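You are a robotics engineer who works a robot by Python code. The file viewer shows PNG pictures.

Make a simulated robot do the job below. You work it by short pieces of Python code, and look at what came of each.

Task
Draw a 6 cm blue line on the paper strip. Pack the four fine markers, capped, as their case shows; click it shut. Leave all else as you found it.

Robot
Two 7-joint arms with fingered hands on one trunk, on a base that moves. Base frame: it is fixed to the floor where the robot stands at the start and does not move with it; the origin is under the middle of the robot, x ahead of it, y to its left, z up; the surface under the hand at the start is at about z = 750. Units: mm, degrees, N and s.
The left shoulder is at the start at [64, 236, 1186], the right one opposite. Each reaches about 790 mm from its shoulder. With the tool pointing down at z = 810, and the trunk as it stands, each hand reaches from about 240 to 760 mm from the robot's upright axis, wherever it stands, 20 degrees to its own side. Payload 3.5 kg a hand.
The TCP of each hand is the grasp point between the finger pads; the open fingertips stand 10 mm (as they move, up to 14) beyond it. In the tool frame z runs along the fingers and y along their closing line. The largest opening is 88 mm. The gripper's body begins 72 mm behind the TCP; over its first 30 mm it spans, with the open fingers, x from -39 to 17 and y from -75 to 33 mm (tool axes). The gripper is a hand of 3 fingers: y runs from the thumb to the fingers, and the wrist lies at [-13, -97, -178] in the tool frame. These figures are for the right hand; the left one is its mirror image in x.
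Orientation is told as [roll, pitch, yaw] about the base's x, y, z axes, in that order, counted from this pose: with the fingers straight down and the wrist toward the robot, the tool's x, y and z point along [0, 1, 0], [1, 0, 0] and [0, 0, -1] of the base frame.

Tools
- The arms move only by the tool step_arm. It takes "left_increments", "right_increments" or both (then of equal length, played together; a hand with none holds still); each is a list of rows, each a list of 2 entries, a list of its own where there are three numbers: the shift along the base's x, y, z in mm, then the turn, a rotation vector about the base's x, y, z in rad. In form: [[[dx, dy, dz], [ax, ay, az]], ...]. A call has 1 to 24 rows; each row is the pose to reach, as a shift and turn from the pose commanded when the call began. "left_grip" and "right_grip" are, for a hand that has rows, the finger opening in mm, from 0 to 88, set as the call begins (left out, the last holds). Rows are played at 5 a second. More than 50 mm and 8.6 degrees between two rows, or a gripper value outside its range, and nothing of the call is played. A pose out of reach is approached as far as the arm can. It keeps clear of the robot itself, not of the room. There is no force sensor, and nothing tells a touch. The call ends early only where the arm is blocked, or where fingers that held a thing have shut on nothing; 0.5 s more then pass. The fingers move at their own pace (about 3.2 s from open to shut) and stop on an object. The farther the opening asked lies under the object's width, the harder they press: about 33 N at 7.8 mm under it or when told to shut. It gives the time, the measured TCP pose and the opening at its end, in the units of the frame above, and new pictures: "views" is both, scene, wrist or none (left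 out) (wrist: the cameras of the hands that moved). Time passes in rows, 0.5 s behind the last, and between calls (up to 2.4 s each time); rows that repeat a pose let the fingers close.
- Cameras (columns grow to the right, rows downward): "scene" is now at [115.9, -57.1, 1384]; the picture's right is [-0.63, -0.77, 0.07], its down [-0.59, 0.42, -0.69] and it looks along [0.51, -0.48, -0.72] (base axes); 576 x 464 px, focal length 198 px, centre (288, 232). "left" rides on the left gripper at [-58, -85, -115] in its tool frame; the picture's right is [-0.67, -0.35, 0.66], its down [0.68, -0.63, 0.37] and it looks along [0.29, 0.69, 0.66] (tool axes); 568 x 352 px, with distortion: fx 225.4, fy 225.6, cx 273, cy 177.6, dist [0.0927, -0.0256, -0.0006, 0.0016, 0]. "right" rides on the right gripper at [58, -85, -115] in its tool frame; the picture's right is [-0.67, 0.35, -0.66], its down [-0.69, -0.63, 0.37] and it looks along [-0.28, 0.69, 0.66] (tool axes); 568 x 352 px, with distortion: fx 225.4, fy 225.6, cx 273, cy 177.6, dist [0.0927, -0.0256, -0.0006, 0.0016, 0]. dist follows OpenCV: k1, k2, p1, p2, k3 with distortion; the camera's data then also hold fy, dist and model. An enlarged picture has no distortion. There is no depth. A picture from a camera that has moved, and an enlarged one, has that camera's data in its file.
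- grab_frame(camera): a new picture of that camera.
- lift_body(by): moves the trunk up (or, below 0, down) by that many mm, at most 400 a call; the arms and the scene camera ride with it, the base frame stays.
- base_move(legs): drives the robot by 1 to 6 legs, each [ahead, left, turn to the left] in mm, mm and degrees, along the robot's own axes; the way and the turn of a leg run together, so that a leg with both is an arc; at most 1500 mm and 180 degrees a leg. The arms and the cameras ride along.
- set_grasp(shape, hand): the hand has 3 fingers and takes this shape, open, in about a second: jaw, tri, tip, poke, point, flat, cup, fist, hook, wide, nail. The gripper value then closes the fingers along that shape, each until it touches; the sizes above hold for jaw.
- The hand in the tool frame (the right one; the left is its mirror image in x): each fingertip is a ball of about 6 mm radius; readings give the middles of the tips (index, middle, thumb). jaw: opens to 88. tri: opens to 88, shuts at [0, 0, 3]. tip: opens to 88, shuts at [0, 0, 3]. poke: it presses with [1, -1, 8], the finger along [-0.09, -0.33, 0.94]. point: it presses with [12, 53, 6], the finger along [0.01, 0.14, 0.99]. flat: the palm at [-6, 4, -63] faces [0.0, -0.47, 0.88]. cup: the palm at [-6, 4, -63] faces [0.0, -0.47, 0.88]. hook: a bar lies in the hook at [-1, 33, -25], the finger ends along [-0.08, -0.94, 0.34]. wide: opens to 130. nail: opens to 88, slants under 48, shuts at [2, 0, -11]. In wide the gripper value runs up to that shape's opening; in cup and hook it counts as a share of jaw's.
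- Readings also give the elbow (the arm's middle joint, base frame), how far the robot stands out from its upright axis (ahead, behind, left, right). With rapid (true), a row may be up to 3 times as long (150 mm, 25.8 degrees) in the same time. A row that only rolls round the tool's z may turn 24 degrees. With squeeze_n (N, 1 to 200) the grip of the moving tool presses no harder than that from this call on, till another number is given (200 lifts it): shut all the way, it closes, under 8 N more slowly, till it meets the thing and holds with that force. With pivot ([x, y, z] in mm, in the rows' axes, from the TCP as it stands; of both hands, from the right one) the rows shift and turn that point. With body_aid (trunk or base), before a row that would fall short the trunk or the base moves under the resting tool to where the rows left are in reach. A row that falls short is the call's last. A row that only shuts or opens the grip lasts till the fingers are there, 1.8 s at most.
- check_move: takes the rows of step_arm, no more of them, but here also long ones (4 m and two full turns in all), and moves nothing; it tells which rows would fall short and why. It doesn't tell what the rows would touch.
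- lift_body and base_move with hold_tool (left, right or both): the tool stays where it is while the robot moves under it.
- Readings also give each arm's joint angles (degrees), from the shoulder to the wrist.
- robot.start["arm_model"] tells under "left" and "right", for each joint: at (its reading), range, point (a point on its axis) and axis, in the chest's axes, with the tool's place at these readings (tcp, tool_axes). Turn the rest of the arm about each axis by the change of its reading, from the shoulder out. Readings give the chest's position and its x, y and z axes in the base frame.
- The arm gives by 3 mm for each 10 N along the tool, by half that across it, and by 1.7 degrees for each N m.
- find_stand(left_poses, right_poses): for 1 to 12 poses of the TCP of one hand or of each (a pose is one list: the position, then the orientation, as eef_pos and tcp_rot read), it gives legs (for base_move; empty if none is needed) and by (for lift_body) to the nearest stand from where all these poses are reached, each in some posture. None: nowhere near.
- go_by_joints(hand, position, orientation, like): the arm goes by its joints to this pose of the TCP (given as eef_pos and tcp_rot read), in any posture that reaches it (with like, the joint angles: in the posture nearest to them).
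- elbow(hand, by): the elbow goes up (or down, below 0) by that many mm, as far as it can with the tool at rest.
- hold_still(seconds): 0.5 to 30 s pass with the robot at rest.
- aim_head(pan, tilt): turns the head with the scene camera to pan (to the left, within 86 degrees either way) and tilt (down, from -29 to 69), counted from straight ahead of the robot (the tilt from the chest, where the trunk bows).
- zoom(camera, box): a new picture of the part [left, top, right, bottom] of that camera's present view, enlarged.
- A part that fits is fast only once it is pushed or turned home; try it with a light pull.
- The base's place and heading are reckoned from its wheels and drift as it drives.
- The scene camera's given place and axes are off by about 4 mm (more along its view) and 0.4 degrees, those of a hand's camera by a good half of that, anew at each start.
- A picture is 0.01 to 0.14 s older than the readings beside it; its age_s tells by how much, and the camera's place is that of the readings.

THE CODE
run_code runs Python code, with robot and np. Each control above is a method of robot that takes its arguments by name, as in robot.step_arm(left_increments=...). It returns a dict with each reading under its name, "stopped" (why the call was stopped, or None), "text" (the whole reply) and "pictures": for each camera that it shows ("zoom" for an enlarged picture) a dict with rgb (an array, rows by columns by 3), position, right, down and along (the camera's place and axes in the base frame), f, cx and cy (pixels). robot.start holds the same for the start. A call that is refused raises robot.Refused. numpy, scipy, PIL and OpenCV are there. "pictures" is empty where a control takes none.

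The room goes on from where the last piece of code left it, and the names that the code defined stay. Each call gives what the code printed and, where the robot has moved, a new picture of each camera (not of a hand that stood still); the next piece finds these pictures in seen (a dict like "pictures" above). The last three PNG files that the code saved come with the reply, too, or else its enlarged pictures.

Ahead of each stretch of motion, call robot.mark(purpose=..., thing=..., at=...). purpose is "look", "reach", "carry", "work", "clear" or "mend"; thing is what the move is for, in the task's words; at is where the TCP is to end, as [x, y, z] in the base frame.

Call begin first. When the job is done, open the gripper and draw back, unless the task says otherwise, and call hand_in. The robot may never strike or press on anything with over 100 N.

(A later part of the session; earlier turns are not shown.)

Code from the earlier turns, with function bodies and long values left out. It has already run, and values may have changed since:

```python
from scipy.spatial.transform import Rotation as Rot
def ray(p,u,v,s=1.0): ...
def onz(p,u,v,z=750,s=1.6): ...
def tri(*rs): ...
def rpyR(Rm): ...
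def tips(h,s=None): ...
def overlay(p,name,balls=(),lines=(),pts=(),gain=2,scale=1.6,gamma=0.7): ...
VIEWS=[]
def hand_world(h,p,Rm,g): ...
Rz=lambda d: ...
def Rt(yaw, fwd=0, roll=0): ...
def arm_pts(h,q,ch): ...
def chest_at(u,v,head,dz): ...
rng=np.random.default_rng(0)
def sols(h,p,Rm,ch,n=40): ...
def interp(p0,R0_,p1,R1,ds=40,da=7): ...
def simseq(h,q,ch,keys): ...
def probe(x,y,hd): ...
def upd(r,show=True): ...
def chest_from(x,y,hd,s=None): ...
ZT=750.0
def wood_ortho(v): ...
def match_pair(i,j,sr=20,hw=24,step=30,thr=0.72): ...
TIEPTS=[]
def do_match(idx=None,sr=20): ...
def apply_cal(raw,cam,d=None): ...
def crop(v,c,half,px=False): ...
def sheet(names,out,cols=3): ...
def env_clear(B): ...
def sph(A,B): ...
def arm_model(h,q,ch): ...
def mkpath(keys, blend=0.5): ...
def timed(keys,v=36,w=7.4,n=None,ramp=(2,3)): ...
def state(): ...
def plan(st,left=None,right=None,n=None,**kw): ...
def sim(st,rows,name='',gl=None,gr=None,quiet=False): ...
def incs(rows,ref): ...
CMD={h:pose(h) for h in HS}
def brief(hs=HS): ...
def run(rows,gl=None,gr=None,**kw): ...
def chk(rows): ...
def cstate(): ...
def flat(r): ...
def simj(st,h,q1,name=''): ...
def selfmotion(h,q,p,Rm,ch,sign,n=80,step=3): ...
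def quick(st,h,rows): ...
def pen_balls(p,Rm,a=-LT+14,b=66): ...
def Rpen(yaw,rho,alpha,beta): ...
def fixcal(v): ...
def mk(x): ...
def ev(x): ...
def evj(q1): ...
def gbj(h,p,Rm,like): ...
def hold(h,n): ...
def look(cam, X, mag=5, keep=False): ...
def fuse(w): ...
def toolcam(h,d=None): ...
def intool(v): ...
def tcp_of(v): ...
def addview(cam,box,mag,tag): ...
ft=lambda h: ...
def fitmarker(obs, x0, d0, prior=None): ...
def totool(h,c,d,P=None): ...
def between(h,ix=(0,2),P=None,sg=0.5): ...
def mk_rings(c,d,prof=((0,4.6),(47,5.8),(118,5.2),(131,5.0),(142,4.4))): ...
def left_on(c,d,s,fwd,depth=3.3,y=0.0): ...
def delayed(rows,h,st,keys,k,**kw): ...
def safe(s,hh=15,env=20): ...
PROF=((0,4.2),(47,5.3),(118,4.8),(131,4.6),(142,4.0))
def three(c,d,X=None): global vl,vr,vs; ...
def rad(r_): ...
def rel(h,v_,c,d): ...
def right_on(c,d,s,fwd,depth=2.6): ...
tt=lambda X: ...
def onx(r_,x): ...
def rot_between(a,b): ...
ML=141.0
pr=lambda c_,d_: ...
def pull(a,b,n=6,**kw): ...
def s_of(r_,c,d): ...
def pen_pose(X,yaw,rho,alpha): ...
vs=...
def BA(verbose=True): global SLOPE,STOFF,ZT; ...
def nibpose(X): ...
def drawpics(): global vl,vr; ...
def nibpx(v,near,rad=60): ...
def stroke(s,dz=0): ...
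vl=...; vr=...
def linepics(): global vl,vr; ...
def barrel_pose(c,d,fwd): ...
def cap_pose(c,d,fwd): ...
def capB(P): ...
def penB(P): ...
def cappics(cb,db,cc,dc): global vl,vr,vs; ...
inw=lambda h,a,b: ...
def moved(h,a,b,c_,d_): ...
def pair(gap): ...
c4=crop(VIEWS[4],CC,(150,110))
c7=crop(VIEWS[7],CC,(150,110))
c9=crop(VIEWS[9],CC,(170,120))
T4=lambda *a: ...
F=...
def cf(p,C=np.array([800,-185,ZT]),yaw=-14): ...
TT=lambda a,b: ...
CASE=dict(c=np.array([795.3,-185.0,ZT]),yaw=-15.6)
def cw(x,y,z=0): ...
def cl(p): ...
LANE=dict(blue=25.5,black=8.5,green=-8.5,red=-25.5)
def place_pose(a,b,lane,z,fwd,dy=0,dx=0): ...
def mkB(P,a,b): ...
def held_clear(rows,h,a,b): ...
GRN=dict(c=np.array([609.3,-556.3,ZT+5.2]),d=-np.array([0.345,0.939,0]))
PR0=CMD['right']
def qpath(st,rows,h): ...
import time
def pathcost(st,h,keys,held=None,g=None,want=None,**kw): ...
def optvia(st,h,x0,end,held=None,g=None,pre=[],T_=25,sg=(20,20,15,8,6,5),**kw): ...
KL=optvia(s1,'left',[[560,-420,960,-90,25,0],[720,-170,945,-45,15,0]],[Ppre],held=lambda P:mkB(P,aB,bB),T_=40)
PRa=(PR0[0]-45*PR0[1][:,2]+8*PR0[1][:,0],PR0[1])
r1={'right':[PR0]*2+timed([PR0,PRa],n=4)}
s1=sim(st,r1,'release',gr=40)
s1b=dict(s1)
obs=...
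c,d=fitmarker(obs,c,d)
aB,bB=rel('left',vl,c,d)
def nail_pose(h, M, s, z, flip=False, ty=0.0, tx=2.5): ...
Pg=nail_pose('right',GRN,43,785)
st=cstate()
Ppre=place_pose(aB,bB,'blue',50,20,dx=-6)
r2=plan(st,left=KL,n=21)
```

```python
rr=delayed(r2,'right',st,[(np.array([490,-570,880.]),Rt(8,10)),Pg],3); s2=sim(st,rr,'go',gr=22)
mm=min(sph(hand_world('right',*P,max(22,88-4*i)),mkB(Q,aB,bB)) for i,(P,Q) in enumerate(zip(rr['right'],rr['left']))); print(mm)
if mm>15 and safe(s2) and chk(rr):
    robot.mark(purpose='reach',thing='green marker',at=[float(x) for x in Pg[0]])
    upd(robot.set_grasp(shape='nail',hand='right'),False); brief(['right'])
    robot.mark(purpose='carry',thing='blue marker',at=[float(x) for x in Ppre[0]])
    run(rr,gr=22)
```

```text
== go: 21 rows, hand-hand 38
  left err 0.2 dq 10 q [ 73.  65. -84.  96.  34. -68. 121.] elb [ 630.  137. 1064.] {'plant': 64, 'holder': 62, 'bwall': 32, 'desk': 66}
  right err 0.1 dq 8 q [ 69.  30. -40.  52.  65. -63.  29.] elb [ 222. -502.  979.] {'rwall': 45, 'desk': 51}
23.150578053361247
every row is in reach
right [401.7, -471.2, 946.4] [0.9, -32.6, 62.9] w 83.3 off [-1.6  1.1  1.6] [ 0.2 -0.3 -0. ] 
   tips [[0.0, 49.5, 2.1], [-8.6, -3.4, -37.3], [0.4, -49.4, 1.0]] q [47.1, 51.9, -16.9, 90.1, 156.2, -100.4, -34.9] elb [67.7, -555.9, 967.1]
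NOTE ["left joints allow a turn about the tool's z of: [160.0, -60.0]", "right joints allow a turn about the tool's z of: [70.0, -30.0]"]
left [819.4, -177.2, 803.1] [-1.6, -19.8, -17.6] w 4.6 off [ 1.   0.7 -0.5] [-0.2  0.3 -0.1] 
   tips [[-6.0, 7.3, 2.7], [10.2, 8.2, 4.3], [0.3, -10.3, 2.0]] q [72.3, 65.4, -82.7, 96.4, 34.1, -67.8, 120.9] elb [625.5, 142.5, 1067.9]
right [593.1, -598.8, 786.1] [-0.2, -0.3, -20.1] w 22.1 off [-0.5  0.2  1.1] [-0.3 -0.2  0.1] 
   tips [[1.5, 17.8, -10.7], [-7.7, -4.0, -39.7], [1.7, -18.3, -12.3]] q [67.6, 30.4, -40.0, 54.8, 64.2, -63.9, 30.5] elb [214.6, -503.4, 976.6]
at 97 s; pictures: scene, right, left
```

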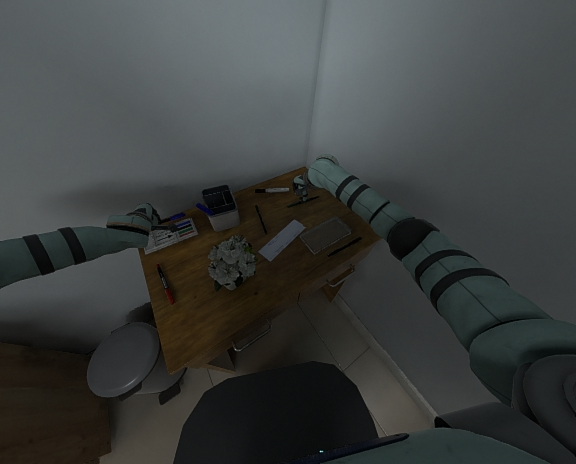

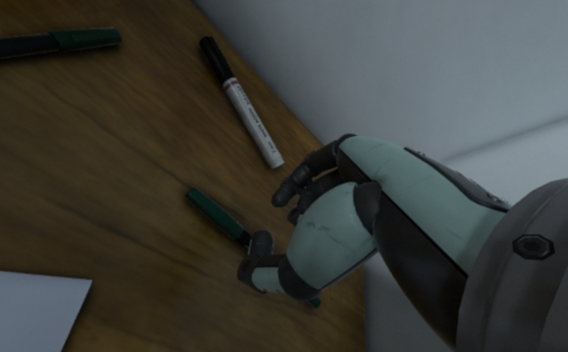

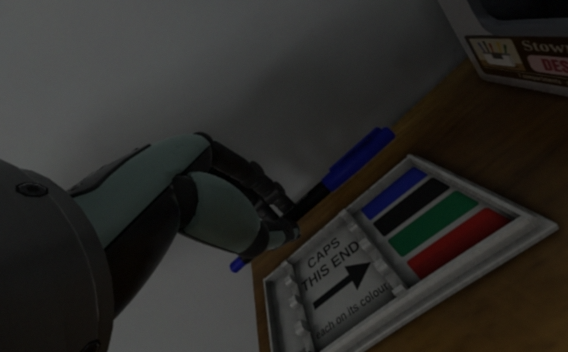

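```python
v20=addview('left',[215,110,568,352],4,'case left')
v21=addview('scene',[130,175,330,310],6,'case scene')
v22=addview('right',[60,40,340,352],3,'pregreen right')
do_match([20,21,22],10); BA()
def rect(hx,hy,z): return [cw(hx,hy,z),cw(hx,-hy,z),cw(-hx,-hy,z),cw(-hx,hy,z),cw(hx,hy,z)]
def case_lines(): return [rect(34.5,74,12),rect(39,80,0)]+[[cw(x,-72,3.8),cw(x,-26,3.8)] for x in LANE.values()]
pL=tcp_of(v20); cb,db=pL[0]+pL[1]@aB,pL[1]@bB
overlay(v20,'a.png',lines=case_lines()+mk_rings(cb,db,PROF),scale=1.1,gain=3)
cs=crop(v21,cw(0,0,20),(200,150)); overlay(cs,'b.png',lines=case_lines()+mk_rings(cb,db,PROF),scale=3.4,gain=1.8)
print(v20['rgb'].shape)
```

```text
scene [-2.28  3.51 -1.64 -0.28  0.03 -0.01] [0.49 0.46 0.63 0.05 0.05 0.05]
left [ 0.62  0.43 -3.07 -0.1  -0.14 -0.11] [0.31 0.28 0.39 0.06 0.05 0.05]
right [ 0.19 -2.04  4.36  0.01 -0.13  0.1 ] [0.32 0.31 0.44 0.06 0.06 0.06]
ZT 749.88 +- 0.39 slope permille [0.2 0.1] stands {0: array([-1.4, -3. , -0.4])} rms 0.29 view noise rms 0.37 matches/view [404 191 337   0 726 125]
(959, 1361, 3)
at 97 s; pictures: a.png, b.png
```

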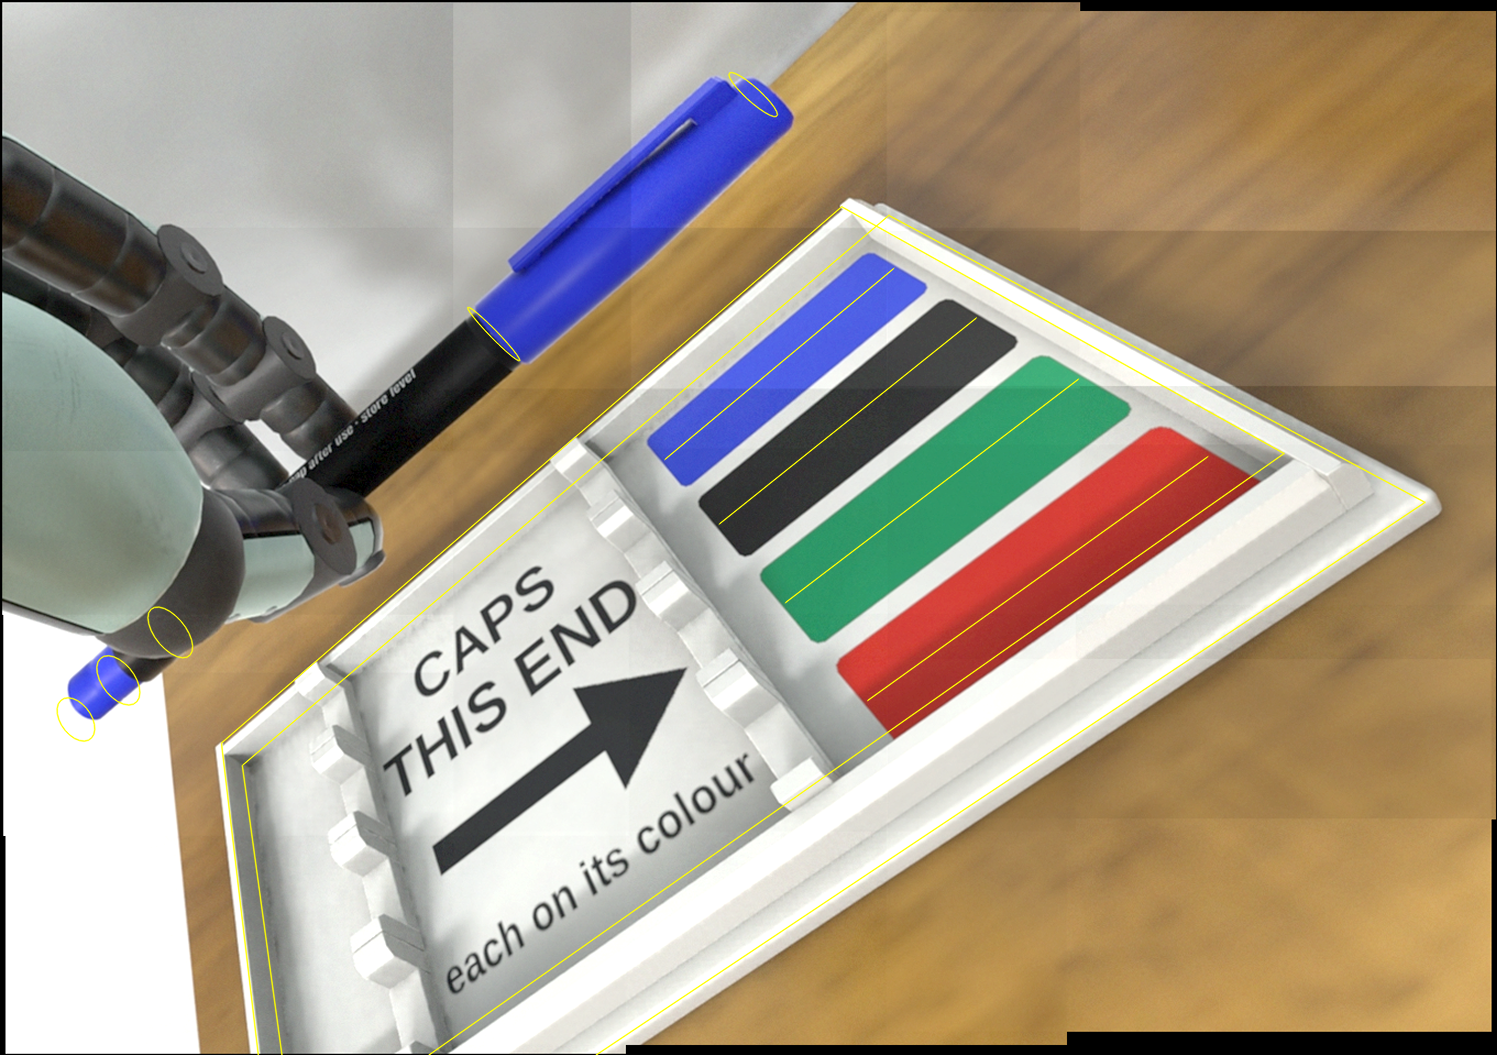

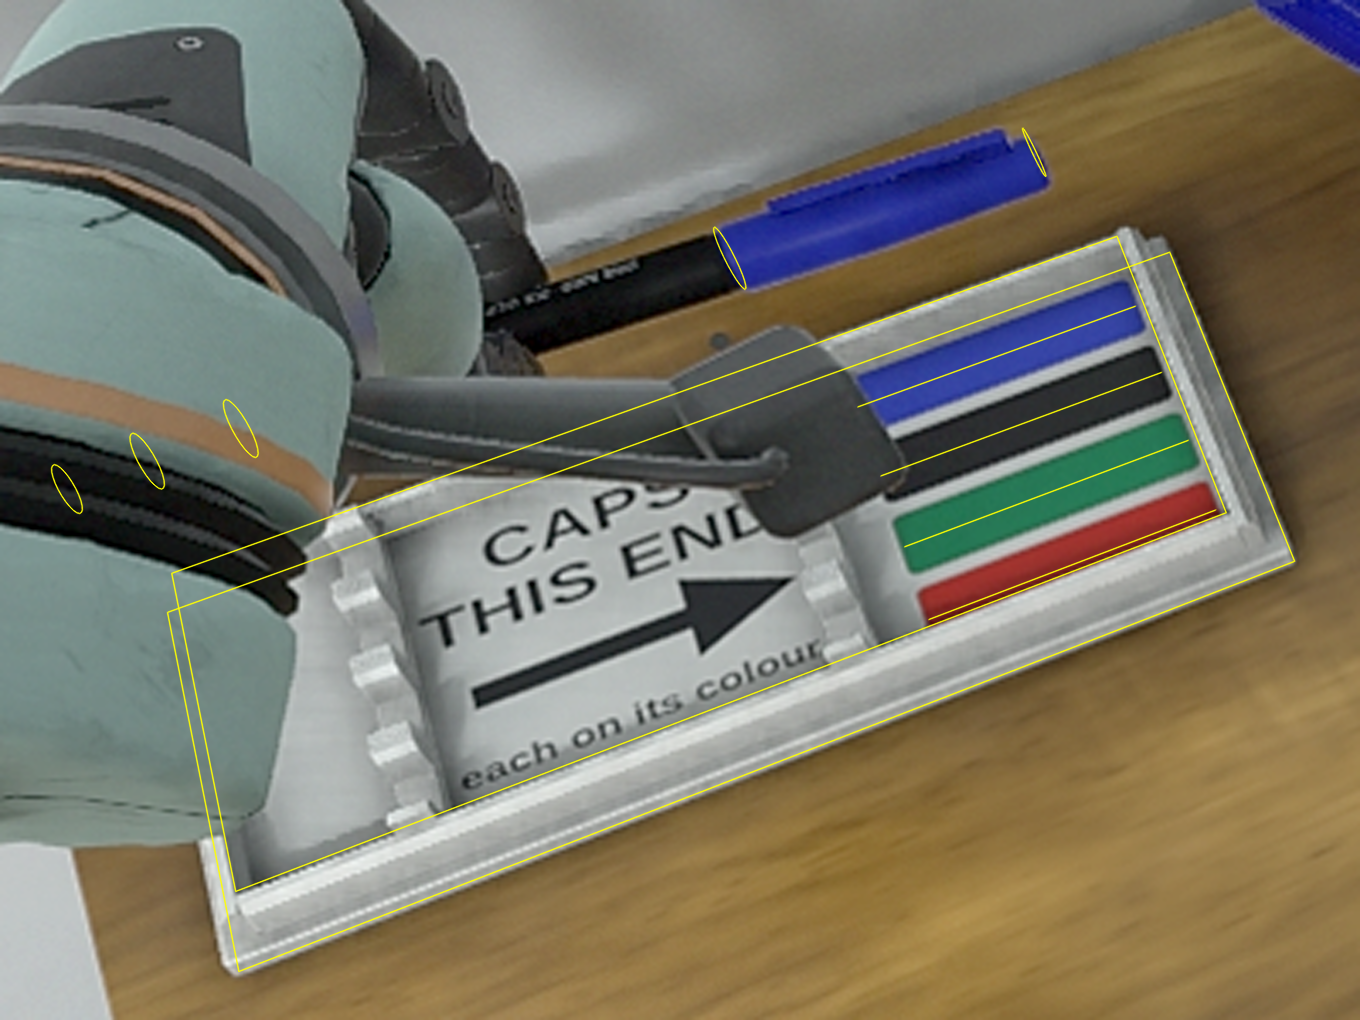

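```python
N20={'arrow tip':(687,668),'arrow L':(573,688),'arrow R':(626,788),'blue FL':(644,440),'blue NL':(685,490),'black FL':(696,500),'black NL':(746,560),'green FL':(757,573),'green NL':(819,647),'red FL':(833,662),'blue FR':(869,249),'green NR':(1137,408),
 'rim FL':(217,746),'rim FR':(850,198),'rim in NR':(1288,455),'base NR top':(1441,494),'base NR bot':(1443,509),'rib1 far topL':(294,690),'rib1 far topR':(317,661),'rib2 far topR':(577,438)}
full=lambda cv,x,y:(x/4+cv['org'][0],y/4+cv['org'][1])
ids={id(c4):4,id(c7):7,id(c9):9}
for k in ['arrow tip','blue FL','blue NL','black FL','black NL','green FL','green NL','red FL','blue FR','green NR']:
    TIEPTS.append(([(ids[id(cv)],full(cv,x,y)) for cv,x,y in F[k]]+[(20,(N20[k][0]/1.1,N20[k][1]/1.1))],0.4))
BA(False)
CASE['c'][2]=ZT
for k in N20:
    x,e=tri(*[ray(VIEWS[ids[id(cv)]],*full(cv,x,y)) for cv,x,y in F[k]],ray(v20,*N20[k],1.1)); print(k,cl(x),e)
# profile of rib 2 on its left face, rib 1 on its right face
def onplane(v,u,w,sc,axis,val):
    o,e=ray(v,u,w,sc); o=cl(o); e=Rz(CASE['yaw']).T@e; return o+e*(val-o[axis])/e[axis]
z1=look('left',cw(-5,-15,8),6); overlay(z1,'a.png',scale=2.2,gain=2.3,gamma=1.2)
z2=look('left',cw(-35,-70,8),6); overlay(z2,'b.png',scale=2.2,gain=2.3,gamma=1.2)
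overlay(v22,'c.png',lines=mk_rings(GRN['c'],GRN['d'],PROF),scale=1.3,gain=3.5)
```

```text
ZT 749.86 +- 0.38 slope permille [0.2 0.1] stands {0: array([-1.5, -3. , -0.4])} rms 0.29 view noise rms 0.38 matches/view [404 191 337   0 726 125]
arrow tip [-6.9 -9.5  3.6] [0.1, 0.1, 0.1, 0.1]
arrow L [1.3 6.7 4.5] [0.4, 0.1, 0.2, 0.2]
arrow R [-15.7   6.5   4.4] [0.9, 0.3, 0.8, 0.4]
blue FL [ 31.1 -25.6   4.6] [0.2, 0.4, 0.2, 0.3]
blue NL [ 18.7 -25.6   3.5] [0.1, 0.2, 0.1, 0.3]
black FL [ 14.6 -25.7   4.2] [0.2, 0.2, 0.2, 0.2]
black NL [  1.6 -25.8   3.9] [0.2, 0.1, 0.1, 0.5]
green FL [ -2.7 -25.8   4.4] [0.1, 0.4, 0.1, 0.4]
green NL [-15.5 -25.8   3.9] [0.1, 0.3, 0.1, 0.5]
red FL [-19.3 -26.    4.3] [0.1, 0.1, 0.1, 0.3]
blue FR [ 29.8 -72.1   6.3] [0.1, 0.0, 0.1]
green NR [-16.9 -72.4   6. ] [0.3, 0.1, 0.3]
rim FL [35.2 74.9 12.1] [0.3, 0.1, 0.1, 0.3]
rim FR [ 34.9 -75.8  12.5] [0.2, 0.0, 0.2]
rim in NR [-33.8 -74.   11.2] [0.7, 0.2, 0.2, 0.5]
base NR top [-39.7 -80.8   2.7] [0.4, 0.7, 0.7, 0.3]
base NR bot [-40.6 -79.7   1.3] [0.5, 0.4, 0.1, 0.4]
rib1 far topL [34.7 52.7 11.4] [0.9, 1.0, 0.4, 1.9]
rib1 far topR [33.5 46.3 13.1] [0.2, 0.6, 0.5, 0.1]
rib2 far topR [ 33.5 -17.8  13.2] [0.1, 0.1, 0.4, 0.3]
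at 97 s; pictures: a.png, b.png, c.png
```

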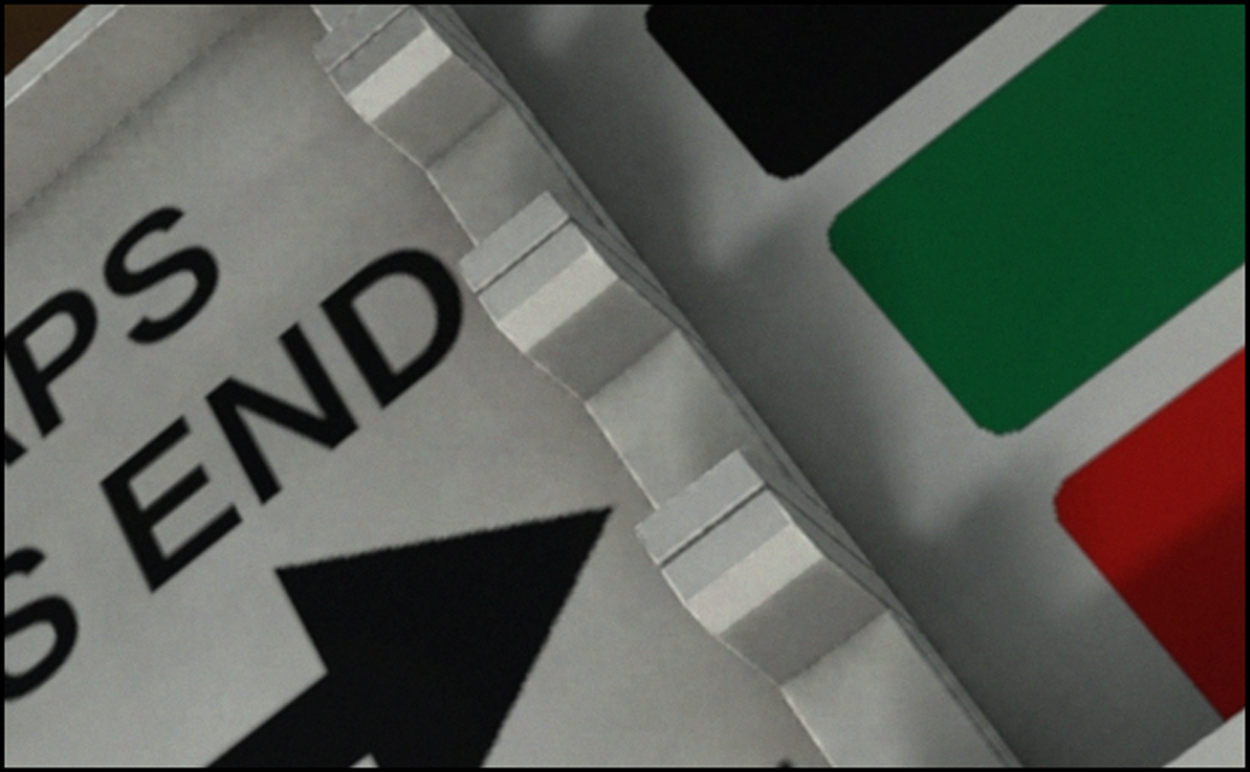

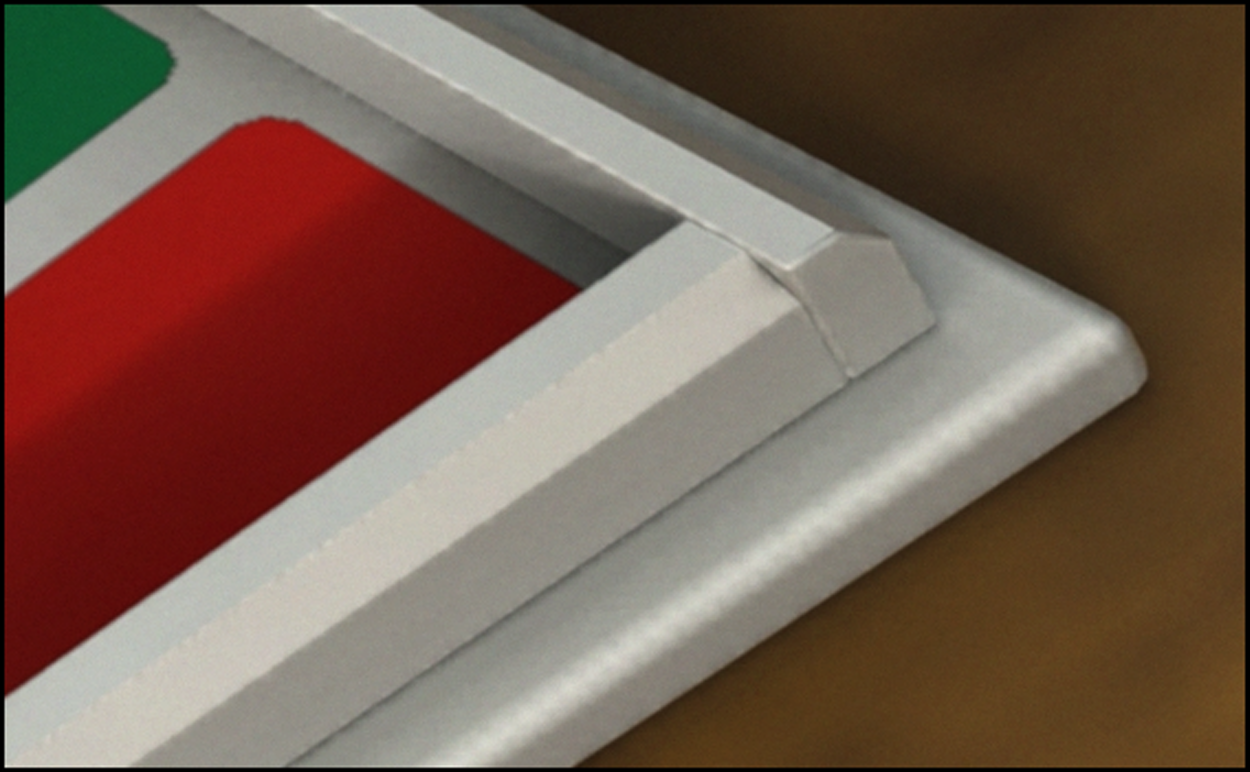

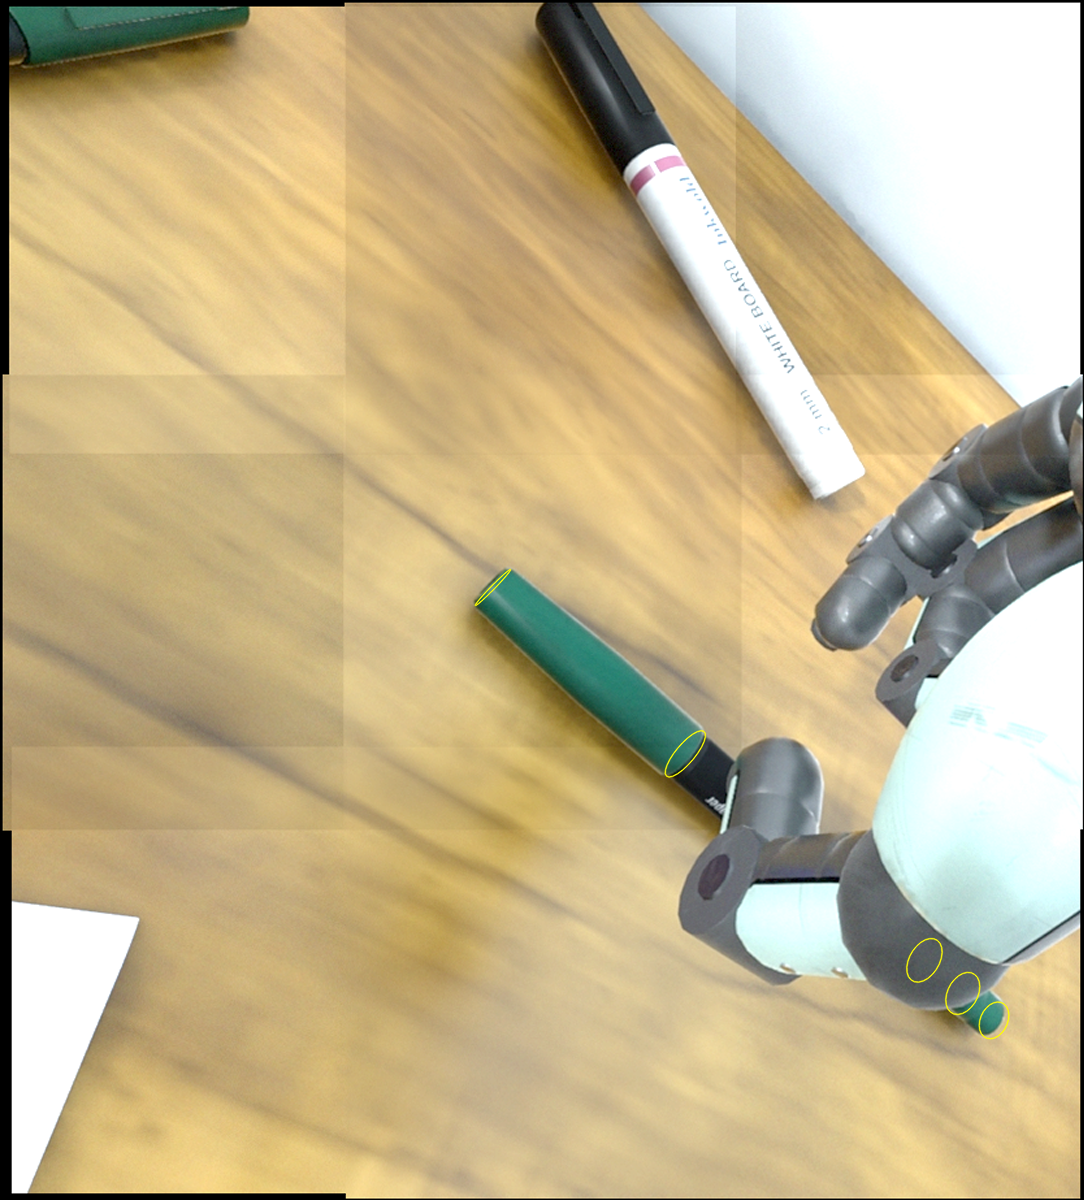

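```python
print(onplane(z1,889,610,2.2,1,-17.8),onplane(z1,679,330,2.2,1,-17.8),onplane(z1,765,485,2.2,1,-17.8),onplane(z1,571,218,2.2,1,-17.8),onplane(z1,823,553,2.2,1,-17.8),onplane(z1,793,523,2.2,1,-17.8))
cs=crop(v21,cs['org']+np.array([200,150]),(200,150),px=True)
pL=tcp_of(v20); print(pL[0]-CMD['left'][0],np.degrees(Rot.from_matrix(pL[1]@CMD['left'][1].T).as_rotvec()))
def gprior(P,s0,y,z,sg=1):
    def f(c,d):
        a,b=totool('left',c,d,P); t=(s0-a[0])/b[0]; q=a+t*b; return np.array([q[1]-y,q[2]-z])/sg
    return f
obs=[(ray(v20,768,101,1.1),0,0.4),(ray(v20,497,335,1.1),47,0.6),(ray(v20,86,700,1.1),141,0.5),(ray(v20,425,403,1.1),None,0.5),
     (ray(cs,1040,162,3.4),0,1),(ray(cs,732,258,3.4),47,1),(ray(cs,560,313,3.4),None,1)]
c,d=fitmarker(obs,cb,db,gprior(pL,0,-1.8,3.3))
a2,b2=rel('left',v20,c,d); print(aB,bB*100); print(cl(c),cl(c+ML*d))
pR=tcp_of(v22); print(pR[0]-CMD['right'][0])
print(onz(v22,493,587,ZT+5.3,1.3),onz(v22,685,754,ZT+5.3,1.3),onz(v22,991,1018,ZT+4.6,1.3))
```

```text
[-21.  -17.8   6.5] [ -4.3 -17.8   7. ] [-17.7 -17.8  13.1] [ -0.5 -17.8  12.9] [-20.5 -17.8  11.4] [-19.8 -17.8  13. ]
[ 0.3  0.1 -0.3] [-0.1  0.3 -0.1]
fit resid 0.55
left [-83.8  -2.7   4.8] [100.    1.3  -1.1] [(77.9, array([-0.1,  9. , -1.2])), (94.1, array([-0.1,  9.7,  0.6])), (84.0, array([ 0.1, -8.7, -1.8]))]
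[-83.5   0.5   6.2] [99.9 -3.2 -3.5]
[ 16.1 -70.5  50.1] [23.4 70.3 48.7]
[-1.1  0.6  1.1]
[ 609.3 -556.2  755.2] [ 592.9 -600.3  755.2] [ 560.7 -689.3  754.5]
at 97 s; pictures: none, as the robot has not moved
```

```python
CASE['c']=cw(-0.5,-0.3,0)
aB=0.8*a2+0.2*aB; bB=0.8*b2+0.2*bB; bB/=np.linalg.norm(bB)
Pp=place_pose(aB,bB,'blue',16.5,20); Pp=(Pp[0]-np.array([0.4,0.2,0]),Pp[1])
Pm=place_pose(aB,bB,'blue',30,20)
Pg=nail_pose('right',GRN,54,744.6,tx=2.0); Pg=(Pg[0]+np.array([0.6,-0.3,0]),Pg[1]); Pg1=(Pg[0]+np.array([0,0,20]),Pg[1])
st=cstate(); rows=plan(st,left=[Pm,Pp],right=[Pg1,Pg],v=12,ramp=(1,3)); s=sim(st,rows,'down')
if chk(rows):
    robot.mark(purpose='carry',thing='blue marker',at=[float(x) for x in Pp[0]])
    run(rows)
def casepics(h,a=None,b=None,extra=[]):
    global vh,vs
    vh=addview(h,[215,90,520,352] if h=='left' else [50,90,355,352],4,'x'); VIEWS.pop()
    L=case_lines()+extra
    if a is not None:
        P=tcp_of(vh); L=L+mk_rings(P[0]+P[1]@a,P[1]@b,PROF[:4]+((141,4),))
    overlay(vh,'a.png',lines=L,scale=1.1,gain=3)
    vs=look('scene',cw(0,0,15),6); vs=crop(vs,cw(0,0,15),(200,150)); overlay(vs,'b.png',lines=L,scale=3.4,gain=1.8)
casepics('left',aB,bB)
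vr=addview('right',[150,130,380,330],3,'x'); VIEWS.pop(); overlay(vr,'c.png',balls=[(t,6) for t in tips('right')[[0,2]]],lines=mk_rings(GRN['c'],GRN['d'],PROF),scale=1.5,gain=3.5)
```

```text
== down: 6 rows, hand-hand 313
  left err 0.1 dq 2 q [ 70.  60. -83.  90.  31. -68. 124.] elb [ 629.  124. 1040.] {'holder': 64, 'bwall': 28, 'desk': 32}
  right err 0.1 dq 4 q [ 67.  27. -40.  43.  64. -55.  20.] elb [ 230. -488.  971.] {'desk': 10}
every row is in reach
NOTE ["left joints allow a turn about the tool's z of: [140.0, -100.0]", "right joints allow a turn about the tool's z of: [60.0, -20.0]"]
left [823.2, -179.1, 770.6] [-1.1, -19.8, -15.2] w 4.5 off [0.4 0.4 0.1] [-0.   0.2  0.1] 
   tips [[-4.7, 7.2, 3.2], [9.0, 8.5, 5.2], [0.3, -10.3, 2.0]] q [69.5, 60.8, -82.4, 90.8, 31.6, -68.5, 123.2] elb [623.7, 130.9, 1039.6]
right [591.4, -608.9, 745.2] [-0.3, -0.3, -20.1] w 22.1 off [0.8 0.3 0.6] [-0.4 -0.2  0.1] 
   tips [[1.5, 17.8, -10.7], [-7.7, -4.0, -39.7], [1.7, -18.3, -12.3]] q [66.9, 27.2, -40.3, 45.5, 63.3, -55.7, 22.4] elb [224.3, -490.4, 969.8]
at 98 s; pictures: scene, right, left, a.png, b.png, c.png
```

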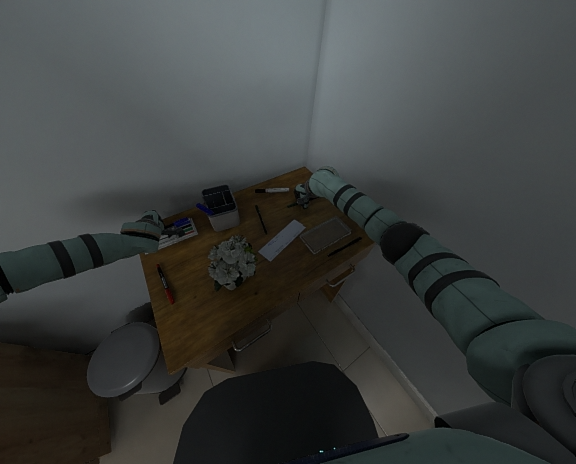

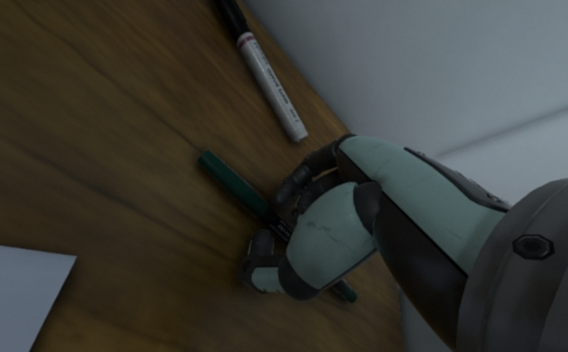

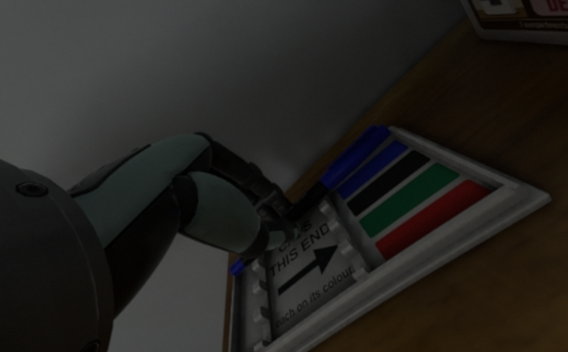

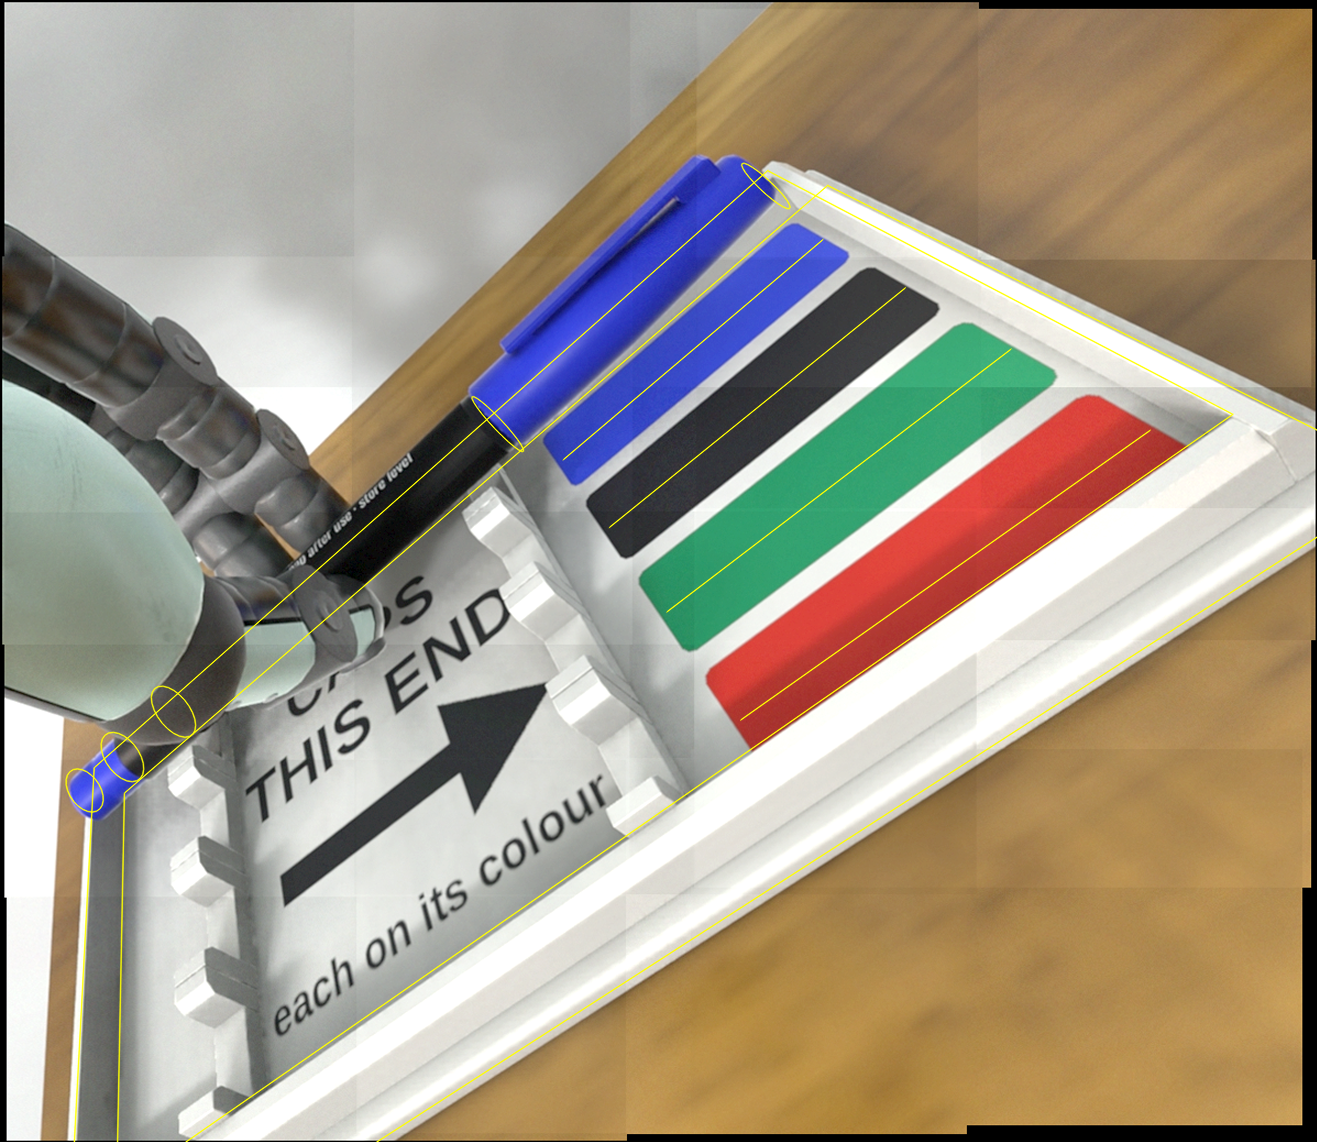

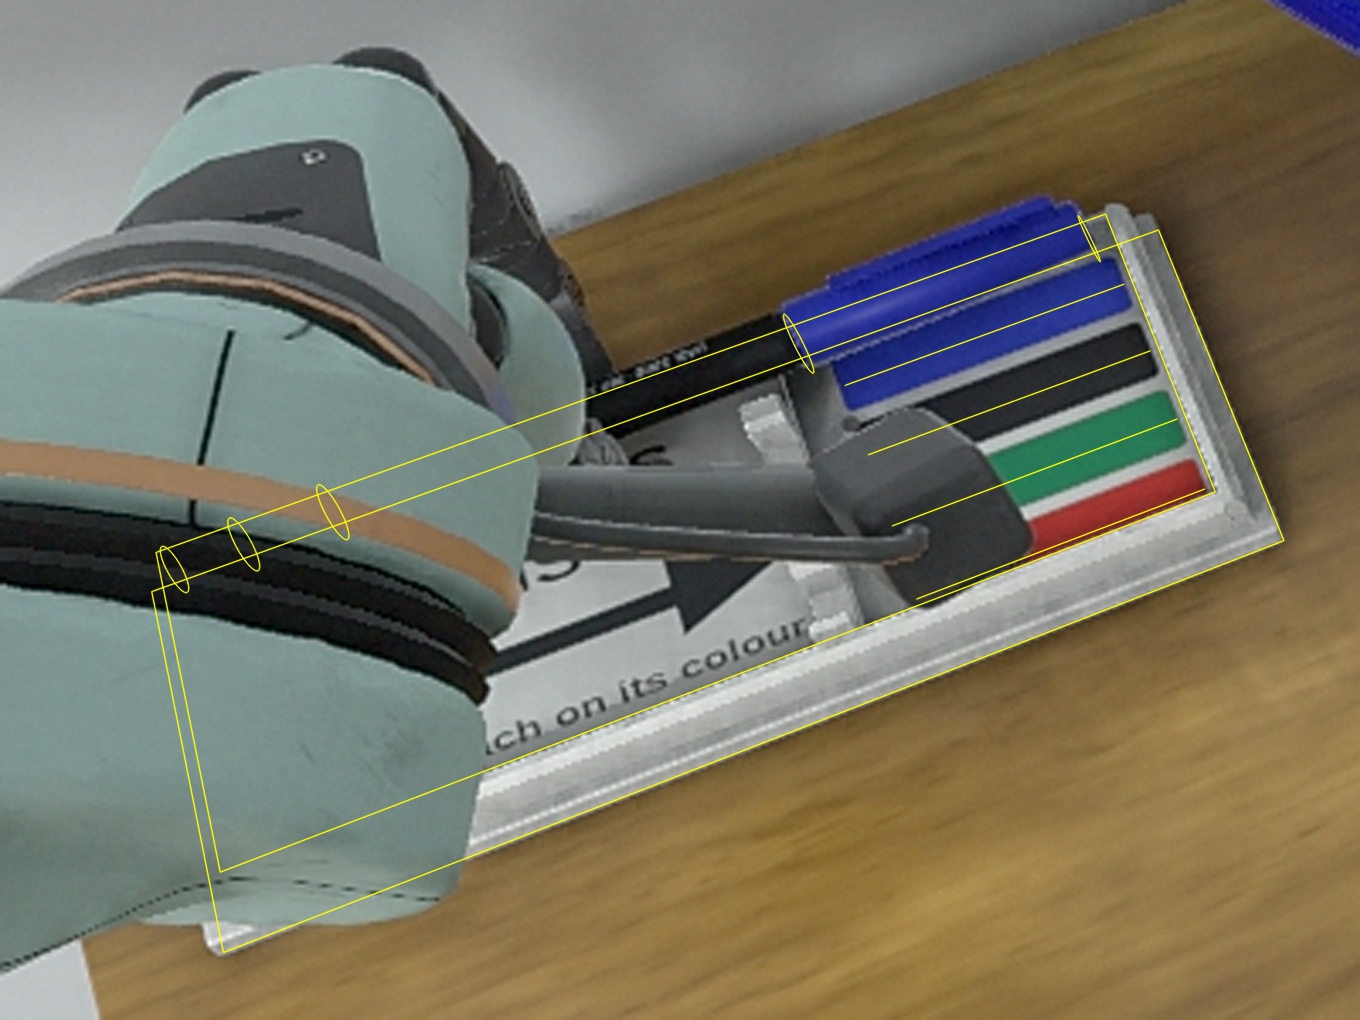

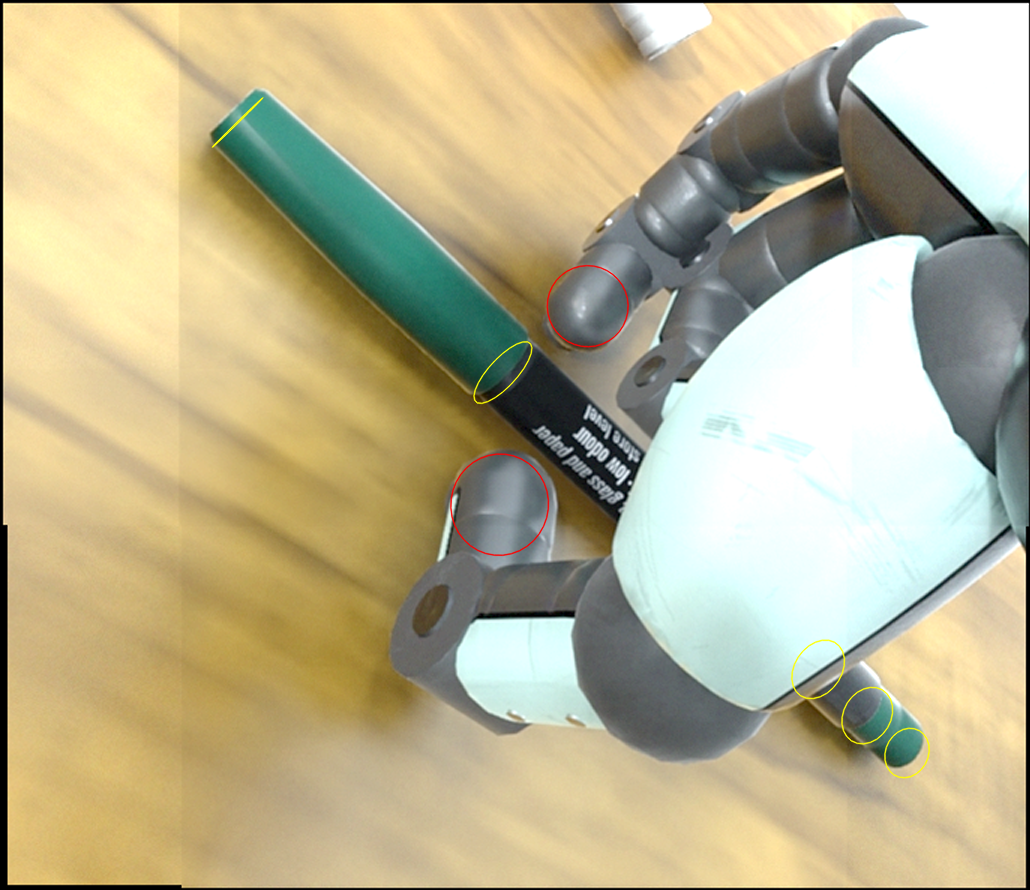

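```python
robot.mark(purpose='carry',thing='blue marker',at=[float(x) for x in Pp[0]])
run({**hold('left',2),**hold('right',2)},gl=14,gr=0,squeeze_n=5)
def lane_rings(names,z=10.5): return sum([mk_rings(cw(LANE[n],-ML/2,z),cw(0,1)-cw(0,0),PROF[:2]+((141,4),)) for n in names],[])
casepics('left',extra=lane_rings(['blue']))
vr=addview('right',[150,130,380,330],3,'x'); VIEWS.pop(); overlay(vr,'c.png',balls=[(t,6) for t in tips('right')[[0,2]]],lines=mk_rings(GRN['c'],GRN['d'],PROF),scale=1.5,gain=3.5)
```

```text
NOTE ["left joints allow a turn about the tool's z of: [140.0, -100.0]", "right joints allow a turn about the tool's z of: [60.0, -20.0]"]
left [823.1, -178.9, 770.9] [-1.1, -19.8, -15.2] w 13.3 off [0.3 0.6 0.4] [-0.   0.2  0.1] 
   tips [[-5.2, 13.4, 3.8], [9.1, 12.6, 3.8], [-0.4, -13.8, 3.0]] q [69.5, 60.8, -82.4, 90.9, 31.6, -68.5, 123.3] elb [623.7, 130.9, 1039.6]
right [591.4, -608.8, 745.4] [-0.2, -0.3, -20.1] w 5.6 off [0.8 0.4 0.8] [-0.3 -0.2  0.1] 
   tips [[3.3, 6.9, -10.0], [-7.9, -4.0, -45.5], [1.3, -11.2, -11.7]] q [66.9, 27.3, -40.2, 45.5, 63.3, -55.8, 22.4] elb [224.3, -490.4, 969.8]
at 100 s; pictures: scene, right, left, a.png, b.png, c.png
```

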